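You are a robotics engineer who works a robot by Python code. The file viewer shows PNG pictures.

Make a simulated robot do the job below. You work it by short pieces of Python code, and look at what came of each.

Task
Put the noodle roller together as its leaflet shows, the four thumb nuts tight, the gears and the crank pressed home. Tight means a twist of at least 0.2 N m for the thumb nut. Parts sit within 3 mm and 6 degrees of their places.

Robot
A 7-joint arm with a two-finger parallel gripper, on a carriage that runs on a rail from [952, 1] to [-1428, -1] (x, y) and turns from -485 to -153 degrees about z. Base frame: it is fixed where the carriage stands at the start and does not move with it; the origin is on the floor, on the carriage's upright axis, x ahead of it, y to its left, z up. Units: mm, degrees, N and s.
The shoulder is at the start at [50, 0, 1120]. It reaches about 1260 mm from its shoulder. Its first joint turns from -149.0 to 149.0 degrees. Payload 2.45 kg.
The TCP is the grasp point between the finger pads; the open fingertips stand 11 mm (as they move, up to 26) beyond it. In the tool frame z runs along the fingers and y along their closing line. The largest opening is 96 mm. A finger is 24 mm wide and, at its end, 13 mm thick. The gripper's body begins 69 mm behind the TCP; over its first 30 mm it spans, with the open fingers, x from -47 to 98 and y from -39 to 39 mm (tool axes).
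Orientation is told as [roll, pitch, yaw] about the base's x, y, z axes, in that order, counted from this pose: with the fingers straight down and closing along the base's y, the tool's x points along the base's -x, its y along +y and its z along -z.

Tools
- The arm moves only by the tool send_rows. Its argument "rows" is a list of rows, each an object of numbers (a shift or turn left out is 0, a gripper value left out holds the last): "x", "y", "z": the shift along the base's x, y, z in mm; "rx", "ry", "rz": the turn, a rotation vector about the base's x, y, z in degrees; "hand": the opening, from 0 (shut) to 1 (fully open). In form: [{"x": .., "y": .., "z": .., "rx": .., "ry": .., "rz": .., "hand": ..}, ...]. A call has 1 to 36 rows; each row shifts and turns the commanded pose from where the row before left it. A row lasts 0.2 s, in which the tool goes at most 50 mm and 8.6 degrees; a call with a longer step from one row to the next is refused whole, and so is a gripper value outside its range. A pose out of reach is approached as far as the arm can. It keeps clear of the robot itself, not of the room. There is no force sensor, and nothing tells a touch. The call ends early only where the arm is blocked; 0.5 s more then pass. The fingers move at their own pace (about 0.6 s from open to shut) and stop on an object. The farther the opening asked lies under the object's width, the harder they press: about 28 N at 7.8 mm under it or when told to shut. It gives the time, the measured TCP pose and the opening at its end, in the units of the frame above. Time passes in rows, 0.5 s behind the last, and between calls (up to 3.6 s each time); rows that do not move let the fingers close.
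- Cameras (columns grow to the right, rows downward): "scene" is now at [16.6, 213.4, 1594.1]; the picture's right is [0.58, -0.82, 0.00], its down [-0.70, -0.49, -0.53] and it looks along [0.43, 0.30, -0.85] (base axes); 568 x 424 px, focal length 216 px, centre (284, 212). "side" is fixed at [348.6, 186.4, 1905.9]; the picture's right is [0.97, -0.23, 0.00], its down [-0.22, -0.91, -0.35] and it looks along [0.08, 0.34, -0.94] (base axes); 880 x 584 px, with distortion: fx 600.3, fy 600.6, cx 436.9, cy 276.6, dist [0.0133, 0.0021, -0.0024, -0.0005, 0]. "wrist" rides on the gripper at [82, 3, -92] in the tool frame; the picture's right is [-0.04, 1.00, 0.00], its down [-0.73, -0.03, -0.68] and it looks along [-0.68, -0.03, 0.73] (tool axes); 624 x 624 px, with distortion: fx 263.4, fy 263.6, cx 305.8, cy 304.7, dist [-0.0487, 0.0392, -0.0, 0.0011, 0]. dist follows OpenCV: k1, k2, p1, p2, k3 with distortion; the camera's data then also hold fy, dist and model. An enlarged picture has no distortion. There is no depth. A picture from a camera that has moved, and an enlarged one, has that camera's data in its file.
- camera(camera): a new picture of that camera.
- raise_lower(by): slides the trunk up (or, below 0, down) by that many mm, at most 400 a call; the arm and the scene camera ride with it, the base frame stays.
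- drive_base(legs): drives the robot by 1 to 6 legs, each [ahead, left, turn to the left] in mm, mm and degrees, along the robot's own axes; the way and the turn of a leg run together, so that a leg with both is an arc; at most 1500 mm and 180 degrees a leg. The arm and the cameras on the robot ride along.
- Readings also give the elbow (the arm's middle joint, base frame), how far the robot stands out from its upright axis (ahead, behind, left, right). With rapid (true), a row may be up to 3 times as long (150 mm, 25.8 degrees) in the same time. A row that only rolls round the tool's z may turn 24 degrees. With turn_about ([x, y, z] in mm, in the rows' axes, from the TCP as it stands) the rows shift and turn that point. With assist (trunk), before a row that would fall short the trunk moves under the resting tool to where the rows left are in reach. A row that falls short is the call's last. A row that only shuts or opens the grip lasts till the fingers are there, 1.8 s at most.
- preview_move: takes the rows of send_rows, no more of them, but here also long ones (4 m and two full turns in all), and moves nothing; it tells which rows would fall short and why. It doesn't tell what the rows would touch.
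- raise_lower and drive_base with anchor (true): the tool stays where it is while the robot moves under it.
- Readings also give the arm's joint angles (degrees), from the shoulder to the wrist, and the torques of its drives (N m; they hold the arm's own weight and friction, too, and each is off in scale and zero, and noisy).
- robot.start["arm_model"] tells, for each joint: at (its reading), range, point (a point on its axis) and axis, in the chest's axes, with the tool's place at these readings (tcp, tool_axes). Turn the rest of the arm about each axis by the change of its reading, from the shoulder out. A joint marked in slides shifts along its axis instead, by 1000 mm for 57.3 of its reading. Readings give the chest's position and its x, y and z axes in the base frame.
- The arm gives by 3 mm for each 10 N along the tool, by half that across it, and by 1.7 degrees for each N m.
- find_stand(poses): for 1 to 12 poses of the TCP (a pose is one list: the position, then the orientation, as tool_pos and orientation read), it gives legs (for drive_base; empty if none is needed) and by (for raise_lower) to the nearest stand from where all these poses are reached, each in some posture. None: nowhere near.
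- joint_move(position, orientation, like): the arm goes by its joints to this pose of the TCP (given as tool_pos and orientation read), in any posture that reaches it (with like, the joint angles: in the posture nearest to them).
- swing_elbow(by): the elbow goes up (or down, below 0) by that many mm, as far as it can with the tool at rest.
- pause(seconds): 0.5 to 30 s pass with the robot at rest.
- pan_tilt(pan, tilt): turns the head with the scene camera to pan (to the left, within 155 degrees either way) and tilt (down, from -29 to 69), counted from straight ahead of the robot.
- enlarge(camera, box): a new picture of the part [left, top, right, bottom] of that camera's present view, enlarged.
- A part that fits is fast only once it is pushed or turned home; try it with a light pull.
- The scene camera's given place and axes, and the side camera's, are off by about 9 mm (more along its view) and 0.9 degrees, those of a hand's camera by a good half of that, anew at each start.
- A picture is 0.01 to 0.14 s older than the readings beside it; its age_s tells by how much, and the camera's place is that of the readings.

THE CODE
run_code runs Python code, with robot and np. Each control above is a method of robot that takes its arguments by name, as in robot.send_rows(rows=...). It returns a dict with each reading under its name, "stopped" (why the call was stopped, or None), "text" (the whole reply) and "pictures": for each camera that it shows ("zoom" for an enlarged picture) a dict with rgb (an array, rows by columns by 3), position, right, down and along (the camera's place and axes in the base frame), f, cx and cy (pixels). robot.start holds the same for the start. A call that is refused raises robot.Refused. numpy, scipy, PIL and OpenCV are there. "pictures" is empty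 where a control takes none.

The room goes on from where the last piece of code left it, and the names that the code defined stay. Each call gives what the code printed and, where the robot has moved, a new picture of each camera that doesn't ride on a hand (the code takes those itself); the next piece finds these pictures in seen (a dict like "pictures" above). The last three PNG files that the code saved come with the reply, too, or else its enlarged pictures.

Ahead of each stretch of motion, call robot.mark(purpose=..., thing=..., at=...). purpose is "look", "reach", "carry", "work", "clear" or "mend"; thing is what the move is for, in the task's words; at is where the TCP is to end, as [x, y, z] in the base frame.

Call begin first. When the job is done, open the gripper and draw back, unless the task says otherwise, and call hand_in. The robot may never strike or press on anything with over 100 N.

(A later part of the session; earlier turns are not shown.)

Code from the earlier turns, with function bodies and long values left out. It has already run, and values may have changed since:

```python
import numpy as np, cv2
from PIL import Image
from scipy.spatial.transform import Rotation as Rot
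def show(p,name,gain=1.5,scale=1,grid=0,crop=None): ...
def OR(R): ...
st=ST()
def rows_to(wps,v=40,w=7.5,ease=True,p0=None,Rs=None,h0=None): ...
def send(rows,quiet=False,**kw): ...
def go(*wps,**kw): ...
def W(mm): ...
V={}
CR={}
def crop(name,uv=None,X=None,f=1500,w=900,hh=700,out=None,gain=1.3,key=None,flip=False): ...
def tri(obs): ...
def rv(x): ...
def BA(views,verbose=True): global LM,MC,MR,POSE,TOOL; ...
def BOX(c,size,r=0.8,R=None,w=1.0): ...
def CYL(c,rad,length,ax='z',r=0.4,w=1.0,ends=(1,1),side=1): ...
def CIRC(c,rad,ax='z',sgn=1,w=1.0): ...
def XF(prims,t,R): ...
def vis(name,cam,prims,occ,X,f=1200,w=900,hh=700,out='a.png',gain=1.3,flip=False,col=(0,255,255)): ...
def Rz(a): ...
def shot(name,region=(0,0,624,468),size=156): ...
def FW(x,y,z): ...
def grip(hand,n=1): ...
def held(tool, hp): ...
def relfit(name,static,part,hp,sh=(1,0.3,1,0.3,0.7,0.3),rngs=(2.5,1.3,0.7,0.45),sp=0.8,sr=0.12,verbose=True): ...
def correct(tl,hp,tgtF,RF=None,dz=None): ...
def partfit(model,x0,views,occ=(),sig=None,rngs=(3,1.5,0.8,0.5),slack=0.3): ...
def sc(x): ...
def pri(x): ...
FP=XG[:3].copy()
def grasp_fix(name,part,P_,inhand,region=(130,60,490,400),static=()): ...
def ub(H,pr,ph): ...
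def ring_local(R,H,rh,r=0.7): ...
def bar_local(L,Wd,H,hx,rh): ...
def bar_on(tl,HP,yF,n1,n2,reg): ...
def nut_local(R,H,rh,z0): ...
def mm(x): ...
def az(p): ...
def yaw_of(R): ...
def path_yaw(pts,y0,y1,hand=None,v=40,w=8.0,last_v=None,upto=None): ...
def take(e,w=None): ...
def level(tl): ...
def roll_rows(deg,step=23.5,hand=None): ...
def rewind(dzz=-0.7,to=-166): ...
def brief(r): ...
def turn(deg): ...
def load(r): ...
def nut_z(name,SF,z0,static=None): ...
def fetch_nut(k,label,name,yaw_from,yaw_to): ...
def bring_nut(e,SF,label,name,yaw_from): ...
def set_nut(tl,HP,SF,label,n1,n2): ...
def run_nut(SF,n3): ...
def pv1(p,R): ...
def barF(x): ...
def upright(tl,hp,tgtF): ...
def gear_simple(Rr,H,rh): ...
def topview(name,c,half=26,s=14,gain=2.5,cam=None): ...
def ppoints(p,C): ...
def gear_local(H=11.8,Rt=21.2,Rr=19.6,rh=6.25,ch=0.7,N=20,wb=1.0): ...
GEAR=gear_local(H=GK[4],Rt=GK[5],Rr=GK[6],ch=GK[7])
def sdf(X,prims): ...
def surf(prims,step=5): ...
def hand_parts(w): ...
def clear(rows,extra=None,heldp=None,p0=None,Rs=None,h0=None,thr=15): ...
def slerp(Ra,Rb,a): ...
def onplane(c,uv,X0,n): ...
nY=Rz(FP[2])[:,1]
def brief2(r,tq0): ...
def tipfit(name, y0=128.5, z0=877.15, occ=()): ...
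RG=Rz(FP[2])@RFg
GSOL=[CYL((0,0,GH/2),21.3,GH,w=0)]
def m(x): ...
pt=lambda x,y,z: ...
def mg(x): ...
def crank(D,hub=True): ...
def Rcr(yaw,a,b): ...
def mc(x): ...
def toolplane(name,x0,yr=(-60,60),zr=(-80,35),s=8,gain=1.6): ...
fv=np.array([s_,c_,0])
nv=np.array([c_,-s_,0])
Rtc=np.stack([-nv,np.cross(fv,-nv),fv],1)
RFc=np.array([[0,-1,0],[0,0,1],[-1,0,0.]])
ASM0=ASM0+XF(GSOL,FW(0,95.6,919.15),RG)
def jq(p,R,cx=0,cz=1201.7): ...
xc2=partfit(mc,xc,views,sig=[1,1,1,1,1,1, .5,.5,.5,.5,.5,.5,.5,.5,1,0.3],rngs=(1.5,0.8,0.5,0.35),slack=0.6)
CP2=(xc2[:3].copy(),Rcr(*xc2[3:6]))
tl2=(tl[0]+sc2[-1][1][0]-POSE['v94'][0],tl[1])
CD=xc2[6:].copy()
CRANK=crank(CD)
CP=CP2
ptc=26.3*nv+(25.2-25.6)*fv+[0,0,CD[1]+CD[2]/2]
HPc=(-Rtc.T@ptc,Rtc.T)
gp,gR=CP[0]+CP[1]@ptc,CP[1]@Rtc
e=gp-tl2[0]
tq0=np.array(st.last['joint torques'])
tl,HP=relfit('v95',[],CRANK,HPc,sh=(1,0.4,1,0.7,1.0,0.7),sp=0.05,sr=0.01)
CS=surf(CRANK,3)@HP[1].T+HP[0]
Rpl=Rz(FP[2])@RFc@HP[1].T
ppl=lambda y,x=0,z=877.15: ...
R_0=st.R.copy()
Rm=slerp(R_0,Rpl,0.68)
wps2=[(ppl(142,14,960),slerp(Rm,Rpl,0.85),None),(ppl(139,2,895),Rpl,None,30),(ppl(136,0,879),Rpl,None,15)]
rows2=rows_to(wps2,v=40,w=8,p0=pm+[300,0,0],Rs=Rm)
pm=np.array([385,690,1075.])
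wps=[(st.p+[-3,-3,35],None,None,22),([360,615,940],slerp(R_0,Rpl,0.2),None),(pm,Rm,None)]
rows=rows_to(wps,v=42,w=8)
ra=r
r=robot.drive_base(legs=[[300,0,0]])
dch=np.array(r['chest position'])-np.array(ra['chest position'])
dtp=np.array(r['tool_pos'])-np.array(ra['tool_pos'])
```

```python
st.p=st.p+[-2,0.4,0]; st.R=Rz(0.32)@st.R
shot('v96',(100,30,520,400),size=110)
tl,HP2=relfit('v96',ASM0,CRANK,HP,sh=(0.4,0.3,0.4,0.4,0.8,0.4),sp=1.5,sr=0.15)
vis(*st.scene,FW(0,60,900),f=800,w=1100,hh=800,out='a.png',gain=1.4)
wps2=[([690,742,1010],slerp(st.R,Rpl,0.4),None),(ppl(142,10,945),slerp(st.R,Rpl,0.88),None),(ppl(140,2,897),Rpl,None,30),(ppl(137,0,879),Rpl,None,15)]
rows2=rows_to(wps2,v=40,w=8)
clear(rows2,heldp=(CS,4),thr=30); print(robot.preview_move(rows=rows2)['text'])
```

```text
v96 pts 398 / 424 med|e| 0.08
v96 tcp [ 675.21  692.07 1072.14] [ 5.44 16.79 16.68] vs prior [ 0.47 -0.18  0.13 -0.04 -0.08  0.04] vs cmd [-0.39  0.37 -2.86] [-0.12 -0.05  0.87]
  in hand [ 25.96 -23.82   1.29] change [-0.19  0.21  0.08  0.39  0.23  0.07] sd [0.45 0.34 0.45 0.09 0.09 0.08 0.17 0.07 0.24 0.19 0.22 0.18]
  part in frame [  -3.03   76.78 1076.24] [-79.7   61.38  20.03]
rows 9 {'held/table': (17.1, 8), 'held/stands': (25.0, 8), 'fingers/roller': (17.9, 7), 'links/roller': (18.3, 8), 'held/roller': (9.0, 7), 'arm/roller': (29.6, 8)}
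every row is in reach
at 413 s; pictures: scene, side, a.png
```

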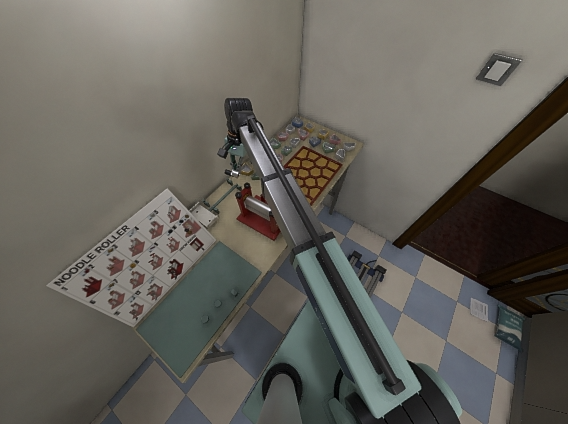

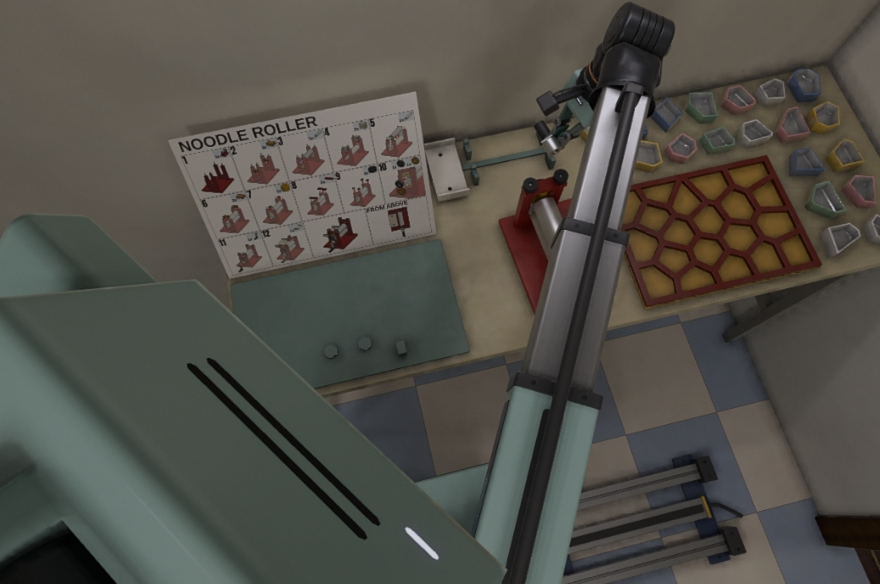

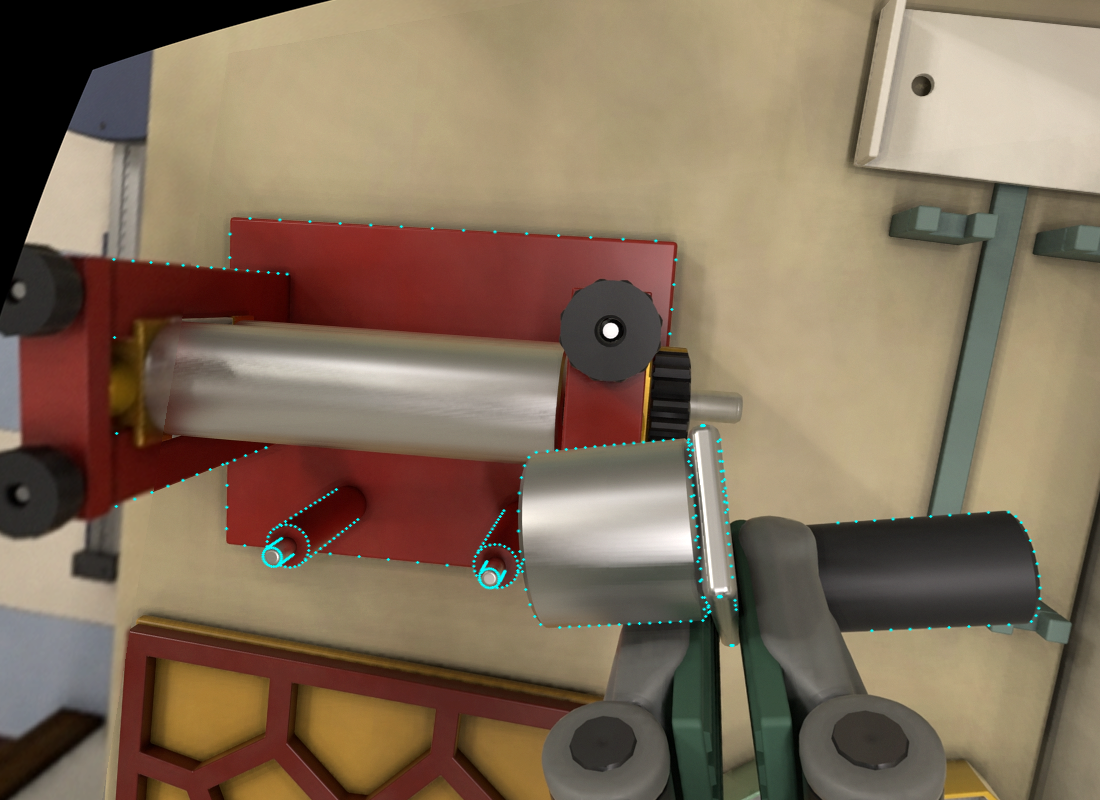

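```python
HP=HP2; CS=surf(CRANK,3)@HP[1].T+HP[0]
Rpl=Rz(FP[2])@RFc@HP[1].T; Rc_=rv([0.1,0,-0.8])@Rpl; off=np.array([0.3,0.2,2.3])
wps2=[([690,742,1010],slerp(st.R,Rc_,0.4),None),(ppl(142,10,945)+off,slerp(st.R,Rc_,0.88),None),(ppl(140,2,897)+off,Rc_,None,30),(ppl(137,0,877.3)+off,Rc_,None,15)]
r=send(rows_to(wps2,v=40,w=8))
shot('v97',(40,60,500,400))
tl,HP2=relfit('v97',ASM0,CRANK,HP,sh=(0.4,0.3,0.4,0.4,0.8,0.4),sp=1.2,sr=0.15)
vis(*st.scene,FW(0,115,877),f=800,w=1100,hh=900,out='a.png',gain=1.6)
show(V['v97'],'b.png',1.4,1.3)
```

```text
t 415.8 pos [673.6, 747.9, 859.1] ori [0.8, 45.1, 4.6] w 4.3 | err [-0.   0.2 -3.1] [0.24 0.04 0.81] | q [-57.3, 78.1, 13.1, 13.1, 36.5, -105.1, 54.4] tq [1.29, 32.9, -5.85, -6.01, 0.65, -0.5, -0.2] chest z 1201.1
   v97 pts 226 / 238 med|e| 0.06
v97 tcp [673.93 748.93 859.32] [ 0.82 45.13  4.62] vs prior [ 0.26 -0.09  0.33 -0.02  0.02  0.02] vs cmd [ 0.32  1.22 -2.9 ] [0.25 0.08 0.82]
  in hand [ 25.93 -23.68   1.31] change [-0.03  0.13  0.02  0.21 -0.05  0.04] sd [0.22 0.14 0.57 0.12 0.11 0.11 0.18 0.08 0.26 0.2  0.24 0.19]
  part in frame [  0.76 138.39 876.53] [ 1.26 89.82 91.4 ]
at 416 s; pictures: scene, side, a.png, b.png
```

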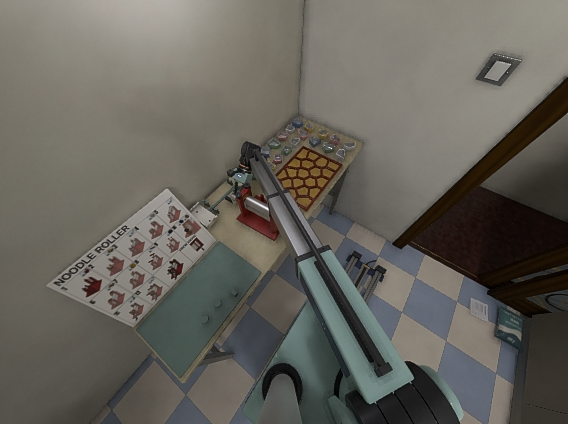

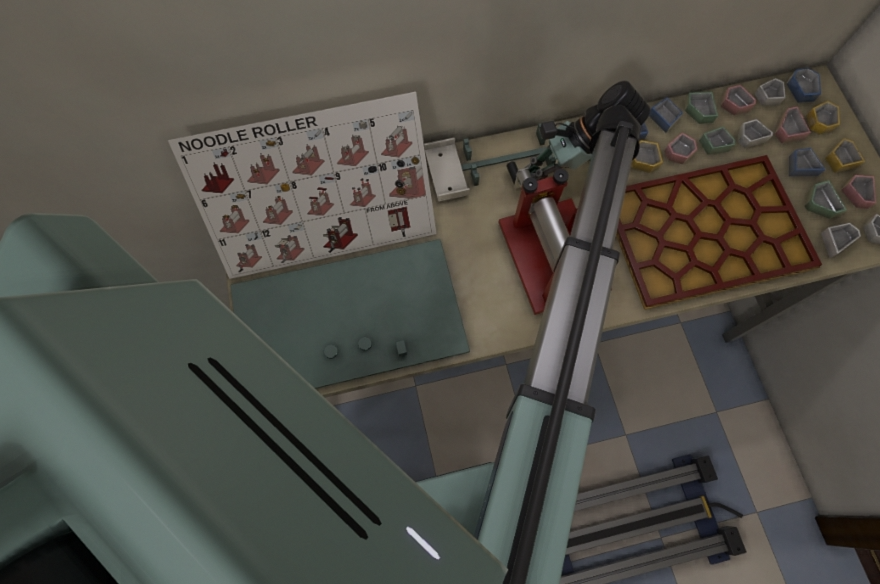

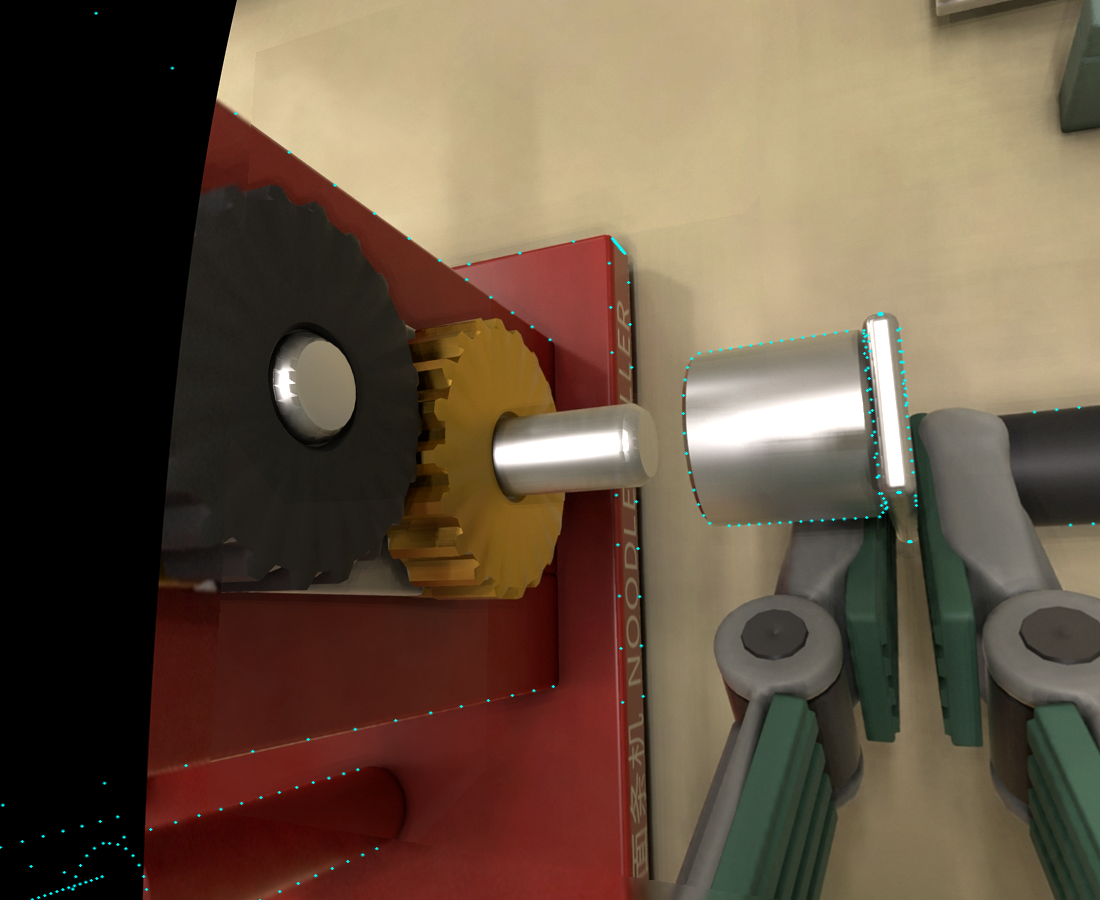

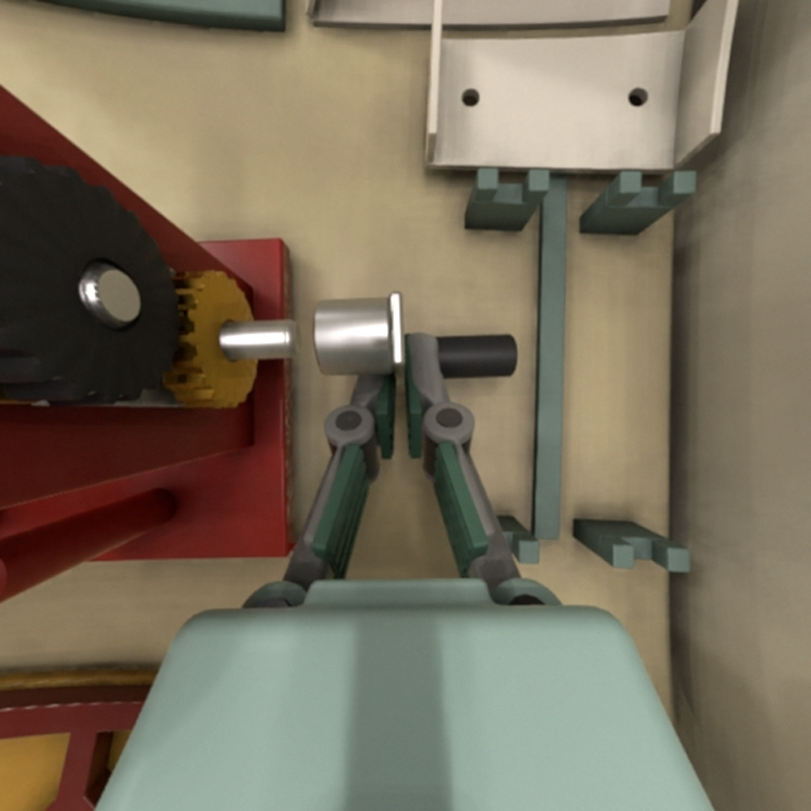

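```python
shot('v97b',(310,0,580,150),size=104); TOOL['v97b']=TOOL['v97']; POSE['v97b']=POSE['v97']
def ms(x): return XF([CYL((x[0],x[1]-10,877.15),6,20,'y',r=1.2,ends=(0,1)),CIRC((x[0],x[1],877.15),4.8,'y',1)],FW(0,0,0),Rz(FP[2]))
xs=partfit(ms,[0,130.2],['v97'],sig=[0.5,1],slack=0.01)
HP=HP2
p1,R1=correct(tl,HP,(xs[0]*0.7,133.0,877.25),RFc)
tq0=np.array(st.last['joint torques'])
r=go((p1,R1,None,3),(p1-nY*13,None,None,4.5),ease=False,quiet=True); brief2(r,tq0)
shot('v98',(40,120,420,400))
tl,HP2=relfit('v98',ASM0,CRANK,HP,sh=(0.4,0.3,0.4,0.4,0.8,0.4),sp=1.2,sr=0.15)
vis(*st.scene,FW(0,115,877),f=800,w=1000,hh=800,out='a.png',gain=1.6)
```

```text
v97 pts 64 / 84 med|e| 0.03
fit [  0.56 130.35] sd [0.07 0.11] slack [-0. -0.  0.]
cmd yF 142.5 meas yF 143.9 errF [ 2.1  1.4 -2.8] dtq [ 0.8   0.   -0.33  0.05 -0.01 -0.18  0.04] w 4.3 None
   v98 pts 206 / 224 med|e| 0.08
v98 tcp [675.57 730.33 860.37] [ 0.91 45.09  4.69] vs prior [-0.52 -0.89  0.42 -0.04  0.    0.01] vs cmd [ 0.9  1.1 -2.5] [0.5  0.06 0.97]
  in hand [ 25.9  -23.53   1.32] change [-0.03  0.15  0.01  0.21 -0.17 -0.02] sd [0.22 0.19 0.72 0.14 0.11 0.12 0.18 0.07 0.26 0.18 0.2  0.17]
  part in frame [  1.03 119.86 877.52] [-64.01  89.76  26.3 ]
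at 417 s; pictures: scene, side, a.png
```

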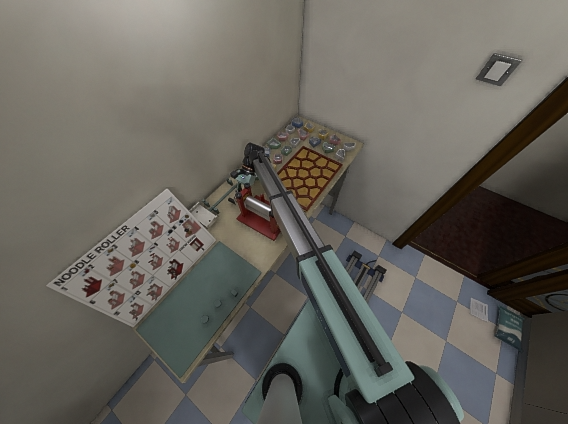

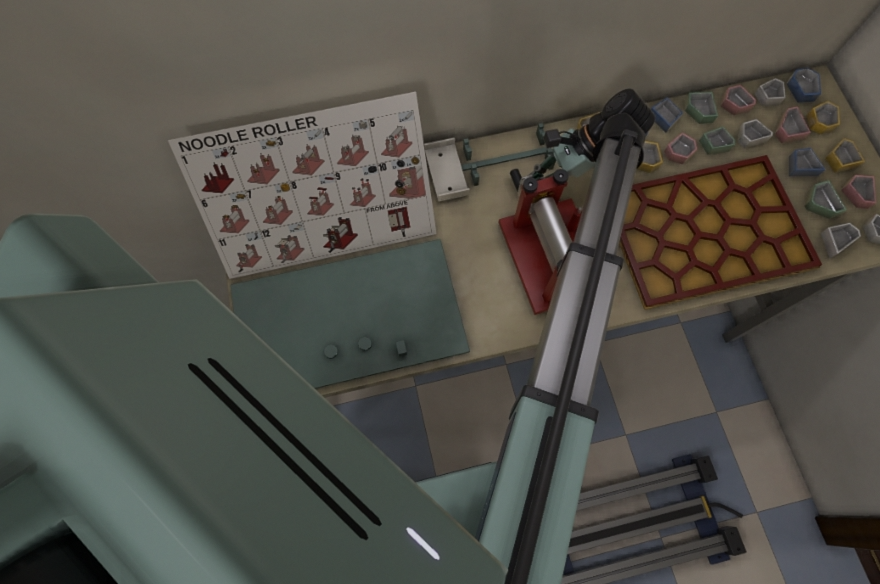

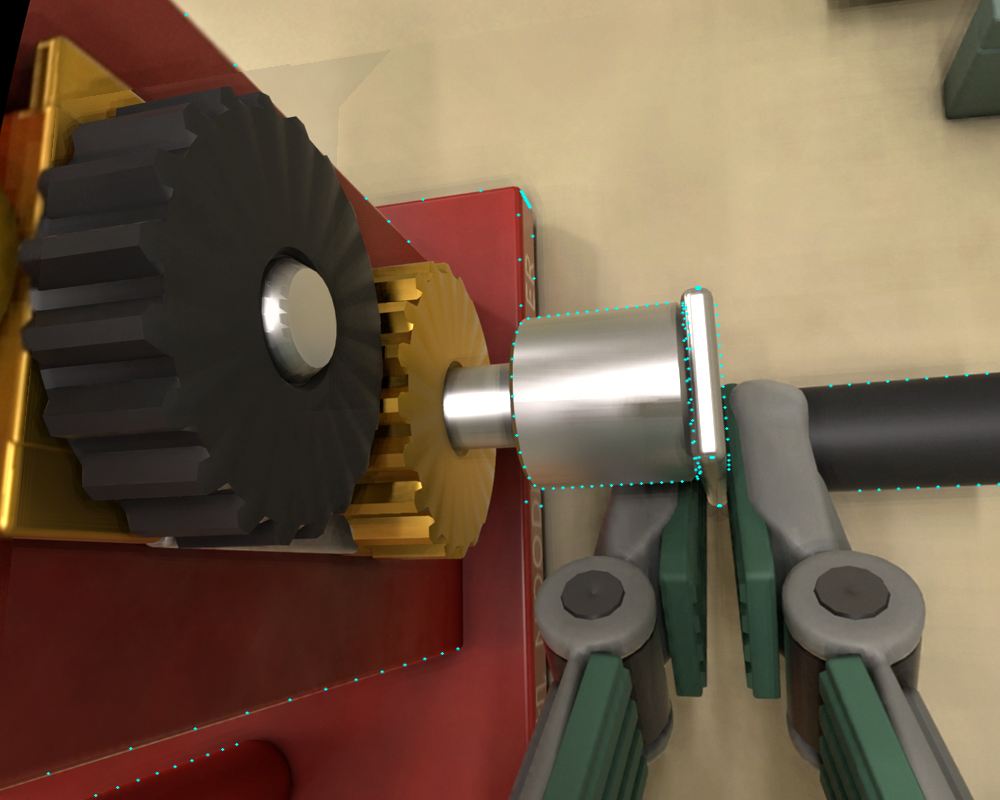

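```python
nX=Rz(FP[2])[:,0]
robot.mark(purpose='work',thing='crank',at=[float(v) for v in st.p-nY*13])
tq0=np.array(st.last['joint torques'])
r=go((st.p-nY*11-nX*0.5,None,None),v=3.5,ease=False,quiet=True); brief2(r,tq0)
def load(r): q=np.array(r['joint torques'])-tq0; return -(q[2]+q[3])/2/0.8
for i in range(3):
    if load(r)>10 or r['stopped']: break
    r=go((st.p-nY*3,None,None),v=2,ease=False,quiet=True); brief2(r,tq0)
shot('v99',(40,120,420,400))
tl,HP2=relfit('v99',ASM0,CRANK,HP,sh=(0.4,0.8,0.4,0.8,0.8,0.8),sp=1.2,sr=0.15)
vis(*st.scene,FW(0,115,877),f=800,w=1000,hh=800,out='a.png',gain=1.6)
```

```text
cmd yF 131.5 meas yF 132.1 errF [ 0.9  0.6 -2.7] dtq [ 1.02 -1.71 -1.92 -2.34 -0.31 -0.21 -0.03] w 4.3 None
cmd yF 128.5 meas yF 130.5 errF [ 0.7  2.  -3.2] dtq [ 3.14 -2.89 -2.8  -4.22 -0.74 -0.58 -0.12] w 4.3 None
cmd yF 125.5 meas yF 130.3 errF [ 0.6  4.8 -3.2] dtq [ 5.87 -5.73 -6.91 -9.18 -1.5  -1.46 -0.11] w 4.3 None
   v99 pts 186 / 208 med|e| 0.08
v99 tcp [675.81 718.17 859.7 ] [ 1.04 45.07  4.24] vs prior [ 0.05  0.36  0.05  0.01 -0.01 -0.01] vs cmd [ 0.39  5.93 -3.17] [0.6  0.04 0.43]
  in hand [ 25.87 -24.2    1.28] change [-0.06 -0.52 -0.03 -0.11 -0.12 -0.32] sd [0.26 0.27 0.75 0.14 0.13 0.13 0.2  0.08 0.28 0.2  0.23 0.2 ]
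  part in frame [  0.18 107.19 876.8 ] [-16.01  89.34  73.75]
at 420 s; pictures: scene, side, a.png
```

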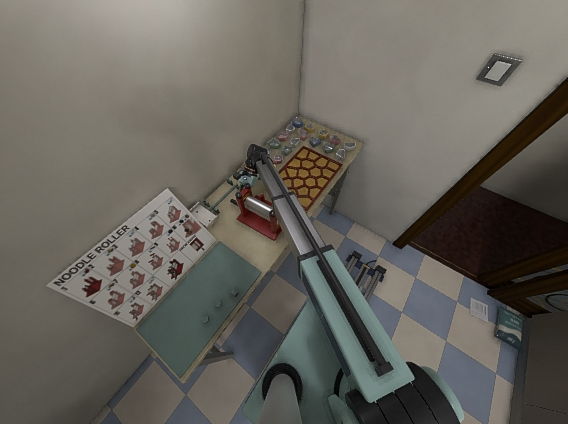

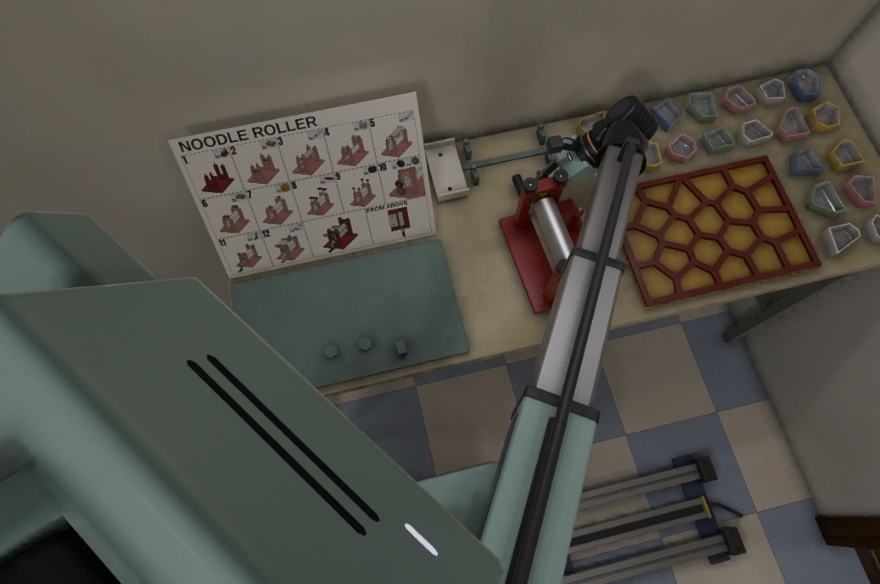

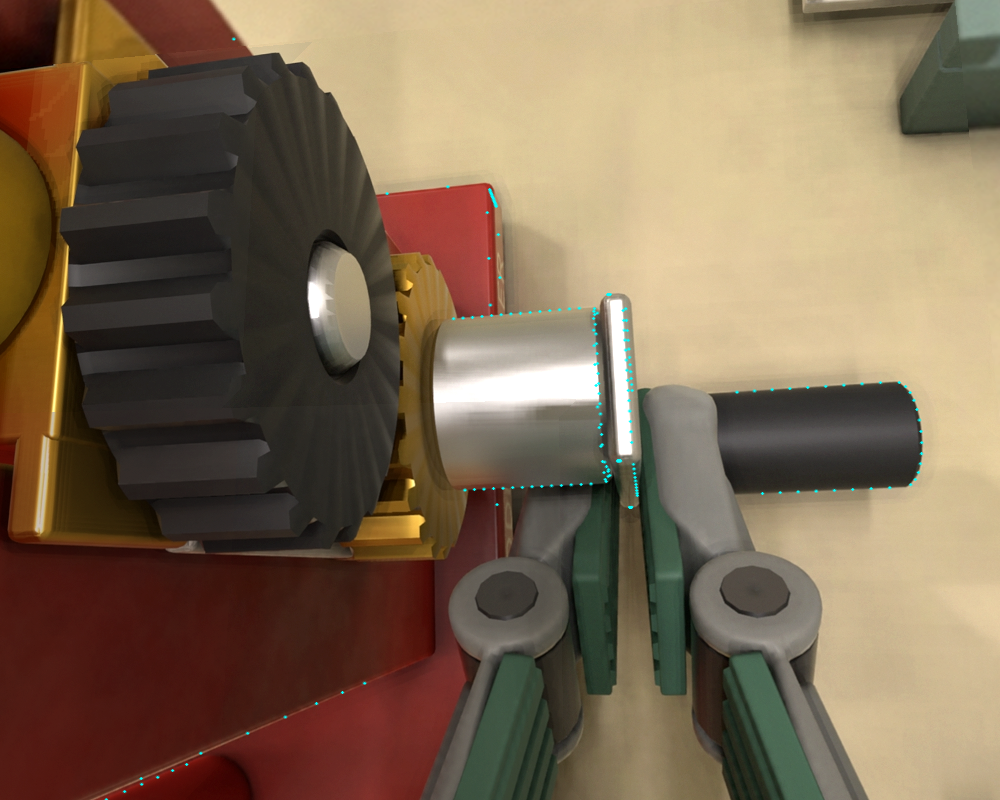

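```python
HPs=(HP[0]+[0,0.9,0],HP[1])
tl,HP2=relfit('v99',ASM0,CRANK,HPs,sh=(0.4,0.8,0.4,0.8,0.8,0.8),sp=1.2,sr=0.15,rngs=(1.5,0.8,0.5,0.4))
vis(*st.scene,FW(0,115,877),f=1400,w=1000,hh=700,out='a.png',gain=1.6)
cc=crop('v99',X=FW(3,107,877),f=3500,w=700,hh=1000,out='b.png',gain=1.8)
def mg(x): return XF(GEAR,FW(x[0],x[1],x[2]),Rz(FP[2])@Rot.from_euler('xyz',[-90,x[3],0],degrees=True).as_matrix())
for v in ('v97','v98','v99'):
    occ=XF(GSOL,FW(0,95.6,919.15),RG)+XF([CYL((0,115,877.15),6,30,'y')],FW(0,0,0),Rz(FP[2]))+XF(CRANK[:2],*held(TOOL[v],HP))
    partfit(mg,[0.3,97.2 if v!='v99' else 95.2,877.15,-8.8],[v],occ=occ,sig=[0.5,1.5,0.1,3],slack=0.02)
    partfit(mg,[0.,95.5,919.15,-17.5],[v],occ=XF([CYL((0,100,919.15),6,17,'y')],FW(0,0,0),Rz(FP[2])),sig=[0.5,1.5,0.3,3],slack=0.02)
```

```text
v99 pts 211 / 252 med|e| 0.06
v99 tcp [675.81 718.17 859.7 ] [ 1.04 45.07  4.24] vs prior [ 0.05  0.36  0.05  0.01 -0.01 -0.01] vs cmd [ 0.39  5.93 -3.17] [0.6  0.04 0.43]
  in hand [ 25.9  -22.41   1.33] change [-0.02  0.38  0.01  0.89  0.08  0.7 ] sd [0.26 0.27 0.75 0.14 0.13 0.13 0.17 0.08 0.23 0.2  0.25 0.19]
  part in frame [  0.15 108.99 876.81] [178.11  89.21 -92.14]
   v97 pts 83 / 109 med|e| 0.14
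fit [  0.51  97.73 877.15  -8.15] sd [0.1  0.12 0.1  0.86] slack [-0. -0.  0.]
   v97 pts 69 / 79 med|e| 0.16
fit [ -0.09  95.16 919.11 -17.61] sd [0.14 0.23 0.26 0.7 ] slack [0. 0. 0.]
   v98 pts 76 / 102 med|e| 0.15
fit [  0.84  97.69 877.14  -8.17] sd [0.13 0.09 0.1  1.13] slack [-0. -0.  0.]
   v98 pts 105 / 128 med|e| 0.16
fit [ -0.08  95.01 919.11 -17.48] sd [0.14 0.16 0.23 0.7 ] slack [0. 0. 0.]
   v99 pts 36 / 55 med|e| 0.25
fit [  0.41  95.77 877.15  -7.88] sd [0.25 0.16 0.1  1.6 ] slack [-0. -0.  0.]
   v99 pts 108 / 142 med|e| 0.13
fit [ -0.29  96.13 919.08 -18.45] sd [0.14 0.12 0.23 0.86] slack [ 0. -0.  0.]
at 420 s; pictures: a.png, b.png
```

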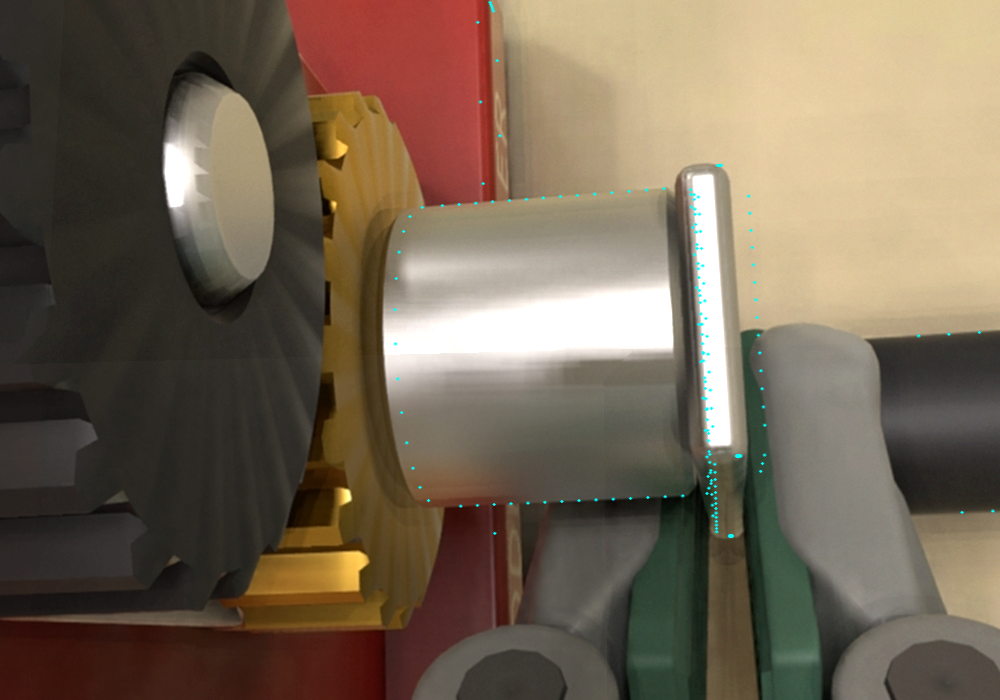

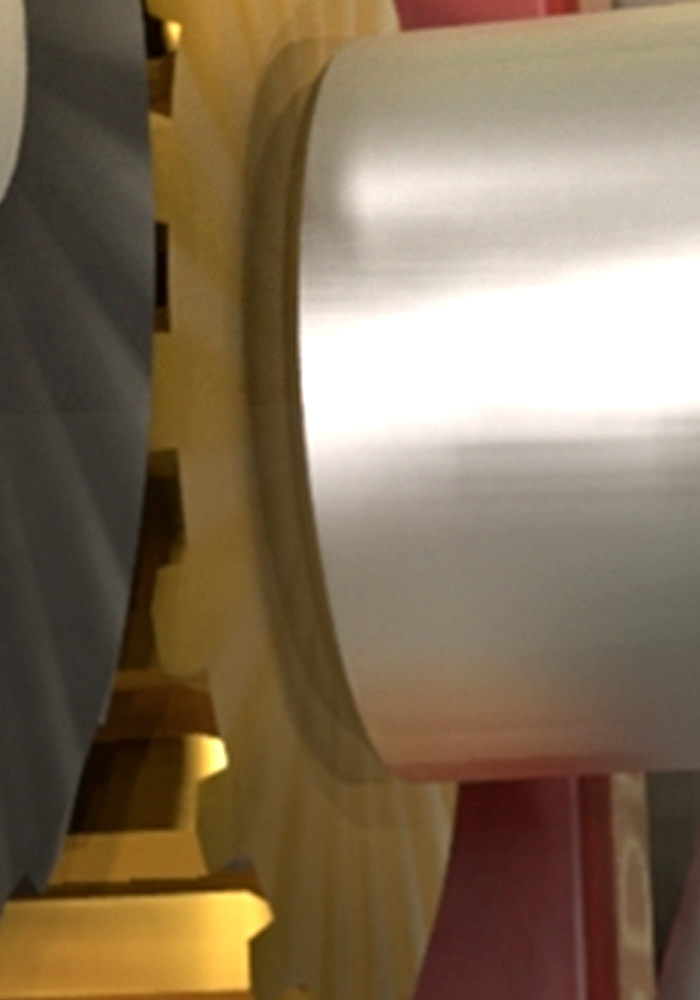

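```python
r=go((st.p-nY*1.8,None,None),v=2,ease=False,quiet=True); brief2(r,tq0)
r=go((st.p+nY*11.8,None,None),v=4,ease=False,quiet=True); brief2(r,tq0)
shot('v100',(40,120,420,400))
tl,HP2=relfit('v100',ASM0,CRANK,HP,sh=(0.3,0.25,0.3,0.3,0.5,0.3),sp=1.2,sr=0.15,rngs=(1.5,0.8,0.5,0.4))
vis(*st.scene,FW(0,115,877),f=1400,w=1000,hh=700,out='a.png',gain=1.6)
cc=crop('v100',X=FW(3,109.5,877),f=3500,w=700,hh=1000,out='b.png',gain=1.8)
v='v100'
occ=XF(GSOL,FW(0,95.6,919.15),RG)+XF([CYL((0,115,877.15),6,30,'y')],FW(0,0,0),Rz(FP[2]))+XF(CRANK[:2],*held(TOOL[v],HP))
partfit(mg,[0.3,97.5,877.15,-8.8],[v],occ=occ,sig=[0.5,1.5,0.1,3],slack=0.02)
partfit(mg,[0.,95.5,919.15,-17.5],[v],occ=XF([CYL((0,100,919.15),6,17,'y')],FW(0,0,0),Rz(FP[2])),sig=[0.5,1.5,0.3,3],slack=0.02)
```

```text
cmd yF 123.7 meas yF 130.2 errF [ 0.6  6.5 -3.3] dtq [  8.69  -7.18  -9.44 -12.22  -2.12  -2.12  -0.16] w 4.3 None
cmd yF 135.5 meas yF 135.2 errF [ 2.2 -0.3 -2. ] dtq [-2.89  3.12  1.58  2.31  0.68  0.44 -0.03] w 4.3 None
   v100 pts 207 / 222 med|e| 0.05
v100 tcp [676.31 721.2  860.4 ] [ 0.49 45.01  4.28] vs prior [-0.54 -1.07 -0.28 -0.02 -0.   -0.03] vs cmd [ 1.63 -1.02 -2.47] [ 0.21 -0.04  0.85]
  in hand [ 25.98 -23.52   1.38] change [ 0.05  0.16  0.06  0.09 -0.25  0.1 ] sd [0.23 0.23 0.75 0.14 0.12 0.12 0.13 0.05 0.17 0.13 0.18 0.13]
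  part in frame [  0.93 110.84 877.66] [-117.06   89.59  -27.04]
   v100 pts 57 / 78 med|e| 0.25
fit [  0.69  98.19 877.15  -8.58] sd [0.2  0.12 0.1  1.14] slack [-0. -0.  0.]
   v100 pts 99 / 139 med|e| 0.14
fit [ -0.17  95.31 919.19 -17.02] sd [0.15 0.14 0.24 0.89] slack [ 0.  0. -0.]
at 421 s; pictures: scene, side, a.png, b.png
```

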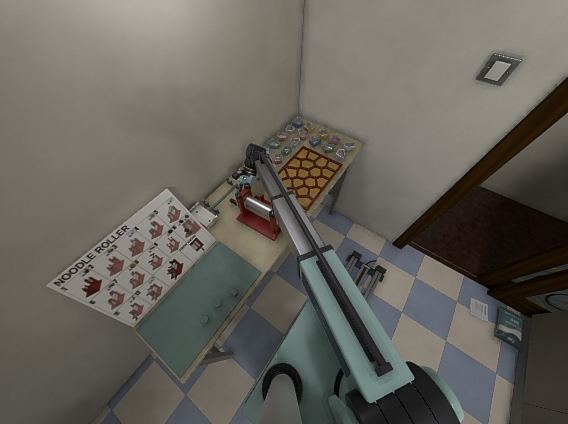

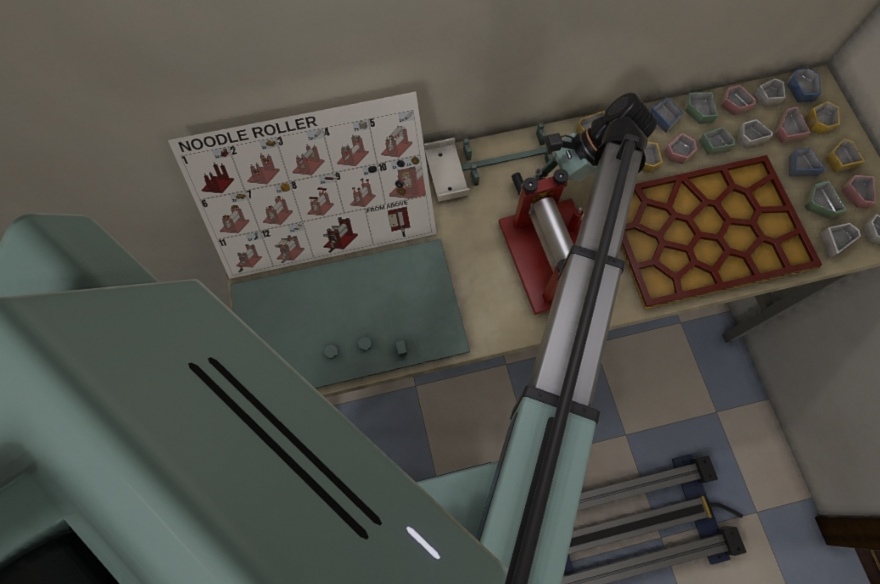

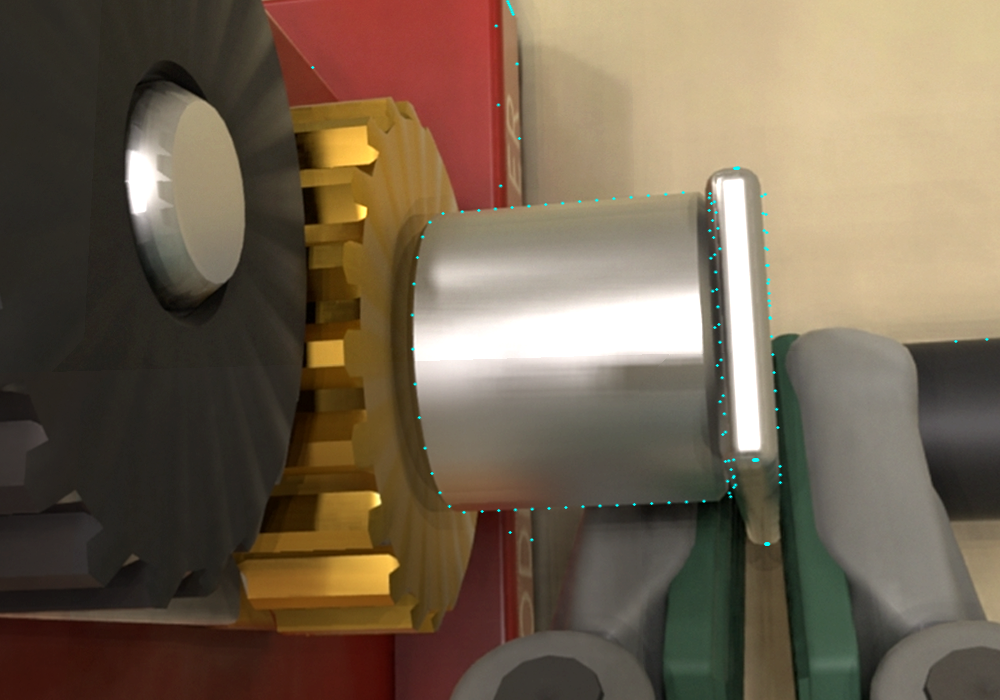

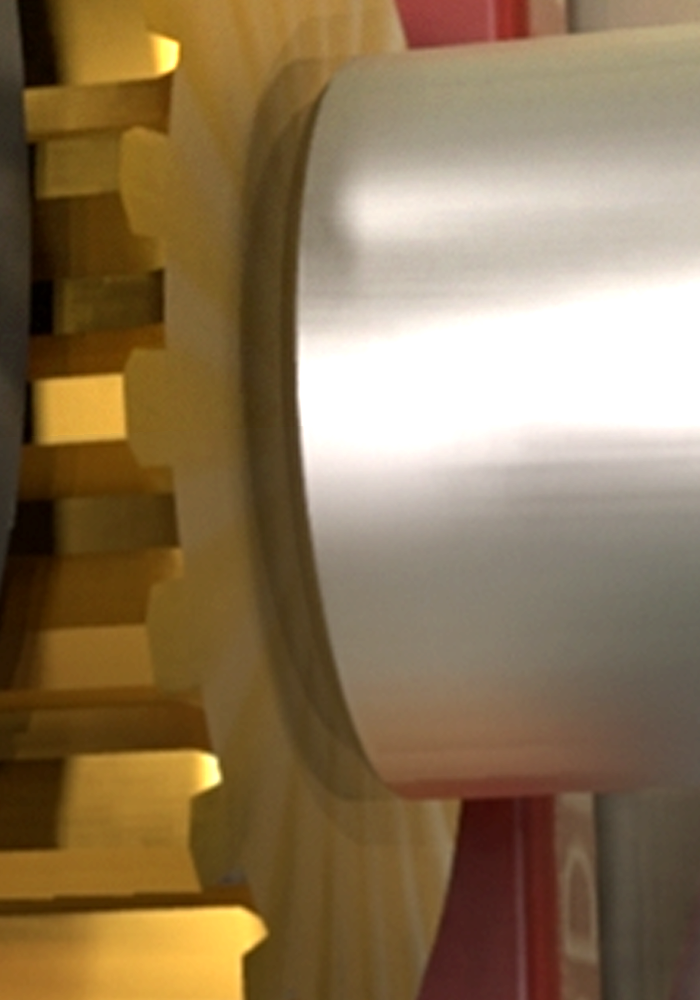

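```python
r=go((st.p-nY*4.5,None,None),v=2.5,ease=False,quiet=True); brief2(r,tq0)
shot('v101',(40,120,420,400))
tl,HP2=relfit('v101',ASM0,CRANK,HP,sh=(0.3,0.25,0.3,0.3,0.5,0.3),sp=1.2,sr=0.15,rngs=(1.5,0.8,0.5,0.4))
t_,R_=held(tl,HP2); print('arm dir',(Rz(FP[2]).T@R_[:,0]).round(3),'axis',(Rz(FP[2]).T@R_[:,2]).round(3))
T0=np.array([515,820,820.])
ims=[]
for v in ('v96','v97b','v86b','v78'):
    dd=np.linalg.norm(POSE[v][0]-T0); c_=crop(v,X=T0 if v!='v78' else T0-[0,45,0],f=3.6*dd,w=660,hh=560,key='t'+v); ims.append(np.clip(c_['rgb']*1.3,0,255).astype(np.uint8))
Image.fromarray(np.vstack([np.hstack(ims[:2]),np.hstack(ims[2:])])).save('a.png')
```

```text
cmd yF 131.0 meas yF 131.4 errF [ 1.8  0.4 -2.9] dtq [ 0.88  1.53 -0.97 -1.76  0.18 -0.21 -0.06] w 4.3 None
   v101 pts 189 / 202 med|e| 0.09
v101 tcp [675.94 718.18 860.06] [ 0.7  45.08  4.33] vs prior [-0.19 -0.41  0.01 -0.   -0.01 -0.  ] vs cmd [ 0.93  0.45 -2.81] [0.35 0.04 0.76]
  in hand [ 25.95 -23.73   1.33] change [ 0.03 -0.05  0.02 -0.   -0.1  -0.01] sd [0.26 0.25 0.75 0.14 0.12 0.12 0.16 0.07 0.22 0.16 0.19 0.16]
  part in frame [  0.36 107.63 877.29] [-55.83  89.82  34.11]
arm dir [ 0.003  0.002 -1.   ] axis [0.001 1.    0.002]
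at 422 s; pictures: scene, side, a.png
```

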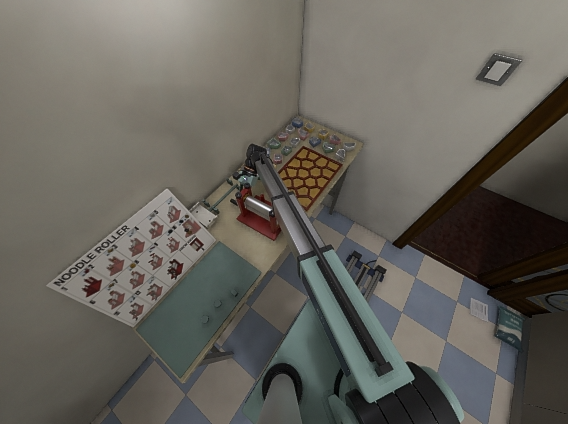

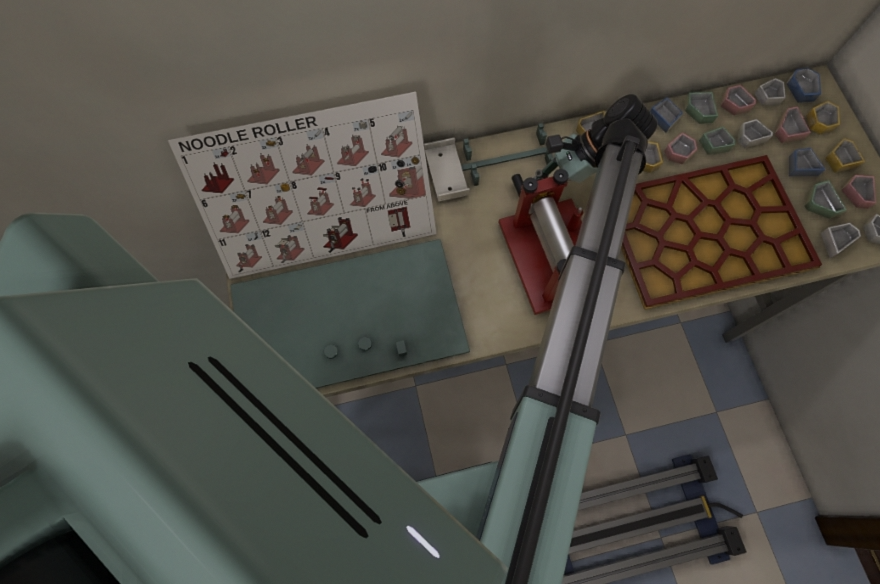

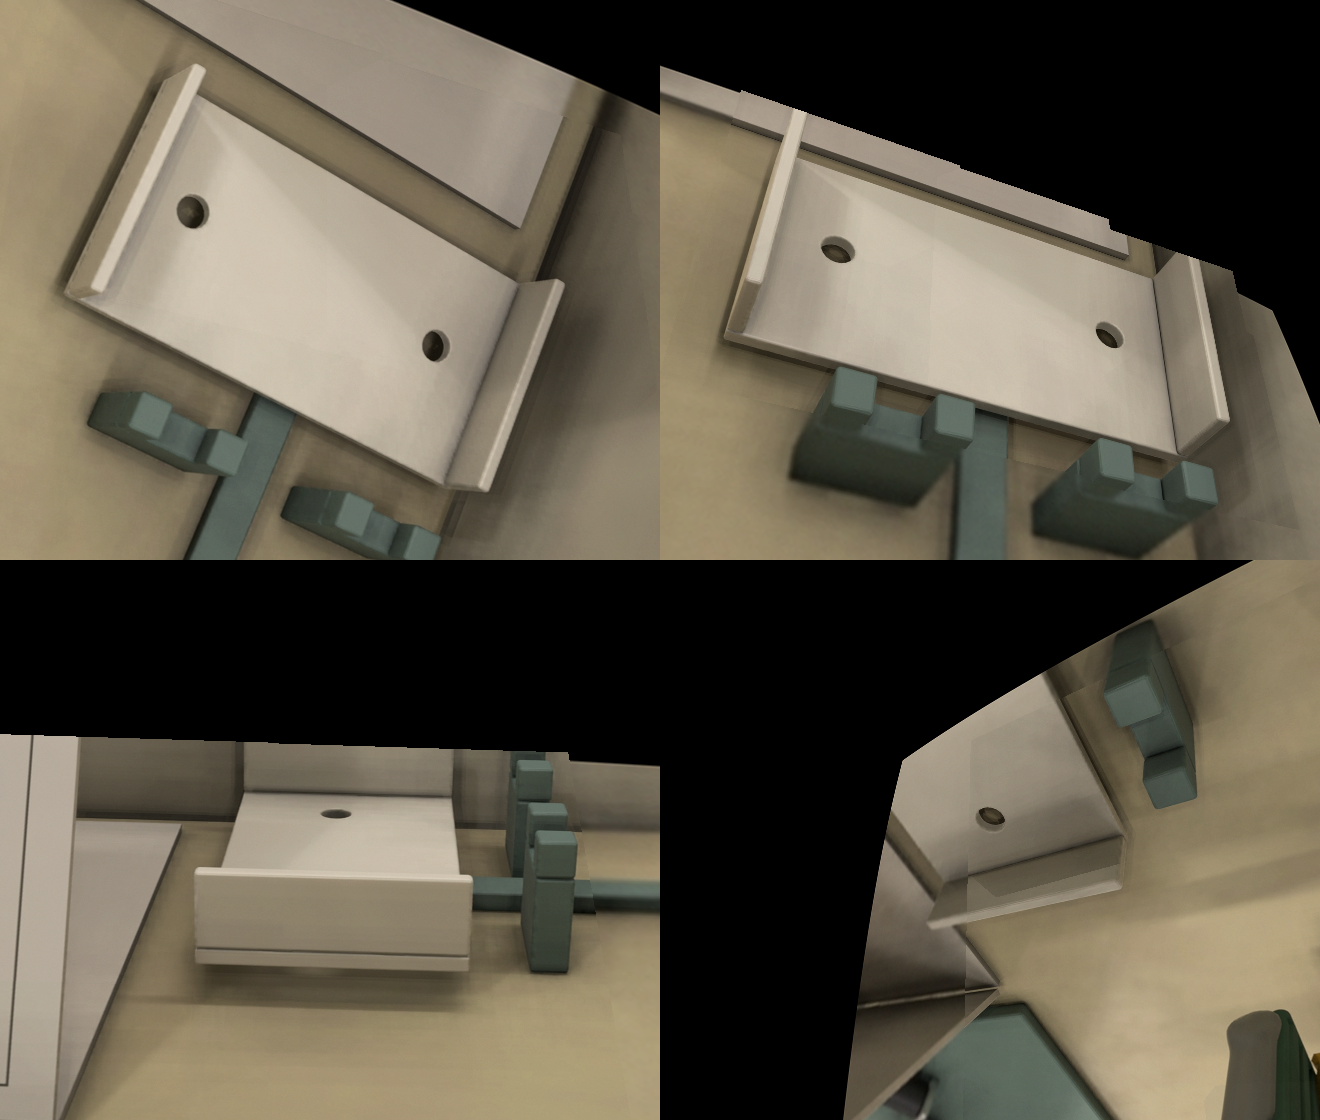

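```python
a,b,c3,d4=CR['tv96'],CR['tv97b'],CR['tv86b'],CR['tv78']
for nm,obs in dict(hole1=[(a,(192,211)),(b,(838-660,249)),(d4,(990-660,818-560))],hole2=[(a,(436,346)),(b,(1109-660,335)),(c3,(336,814-560))],
  lipNR=[(a,(95,290)),(b,(755-660,278)),(c3,(470,878-560))],lipNL=[(a,(198,68)),(c3,(197,871-560))],lipFR=[(a,(484,487)),(b,(1222-660,417))],lipFL=[(a,(558,283)),(b,(1194-660,257))],
  plNR=[(a,(67,293)),(b,(726-660,337)),(c3,(468,968-560))]).items(): print(nm,tri(obs))
def tray(D):
    Wx,Ly,t,tl_,hl,hy,hx,rh=D
    L=[BOX((0,0,t/2),(Wx,Ly,t),r=0.7)]
    for s in (-1,1): L+=[BOX((0,s*(Ly-tl_)/2,t+hl/2),(Wx,tl_,hl),r=0.8),CIRC((hx,s*hy,t),rh,'z',1,w=2)]
    return L
show(a,'a.png',1.3,0.4)
```

```text
hole1 (array([514.85987083, 778.11868004, 812.96695702]), [0.24, 0.26, 0.09])
hole2 (array([515.16161659, 861.88938563, 813.42393045]), [0.23, 0.07, 0.17])
lipNR (array([550.58971361, 758.03592189, 833.56410857]), [0.46, 0.44, 0.11])
lipNL (array([486.17117796, 757.48421677, 833.28636167]), [0.16, 0.16])
lipFR (array([549.64065122, 882.00349793, 832.75201996]), [0.13, 0.13])
lipFL (array([483.5423472 , 886.68583417, 826.22099122]), [1.26, 1.26])
plNR (array([550.77012437, 756.87152014, 810.86267329]), [0.42, 0.15, 0.29])
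at 422 s; pictures: a.png
```

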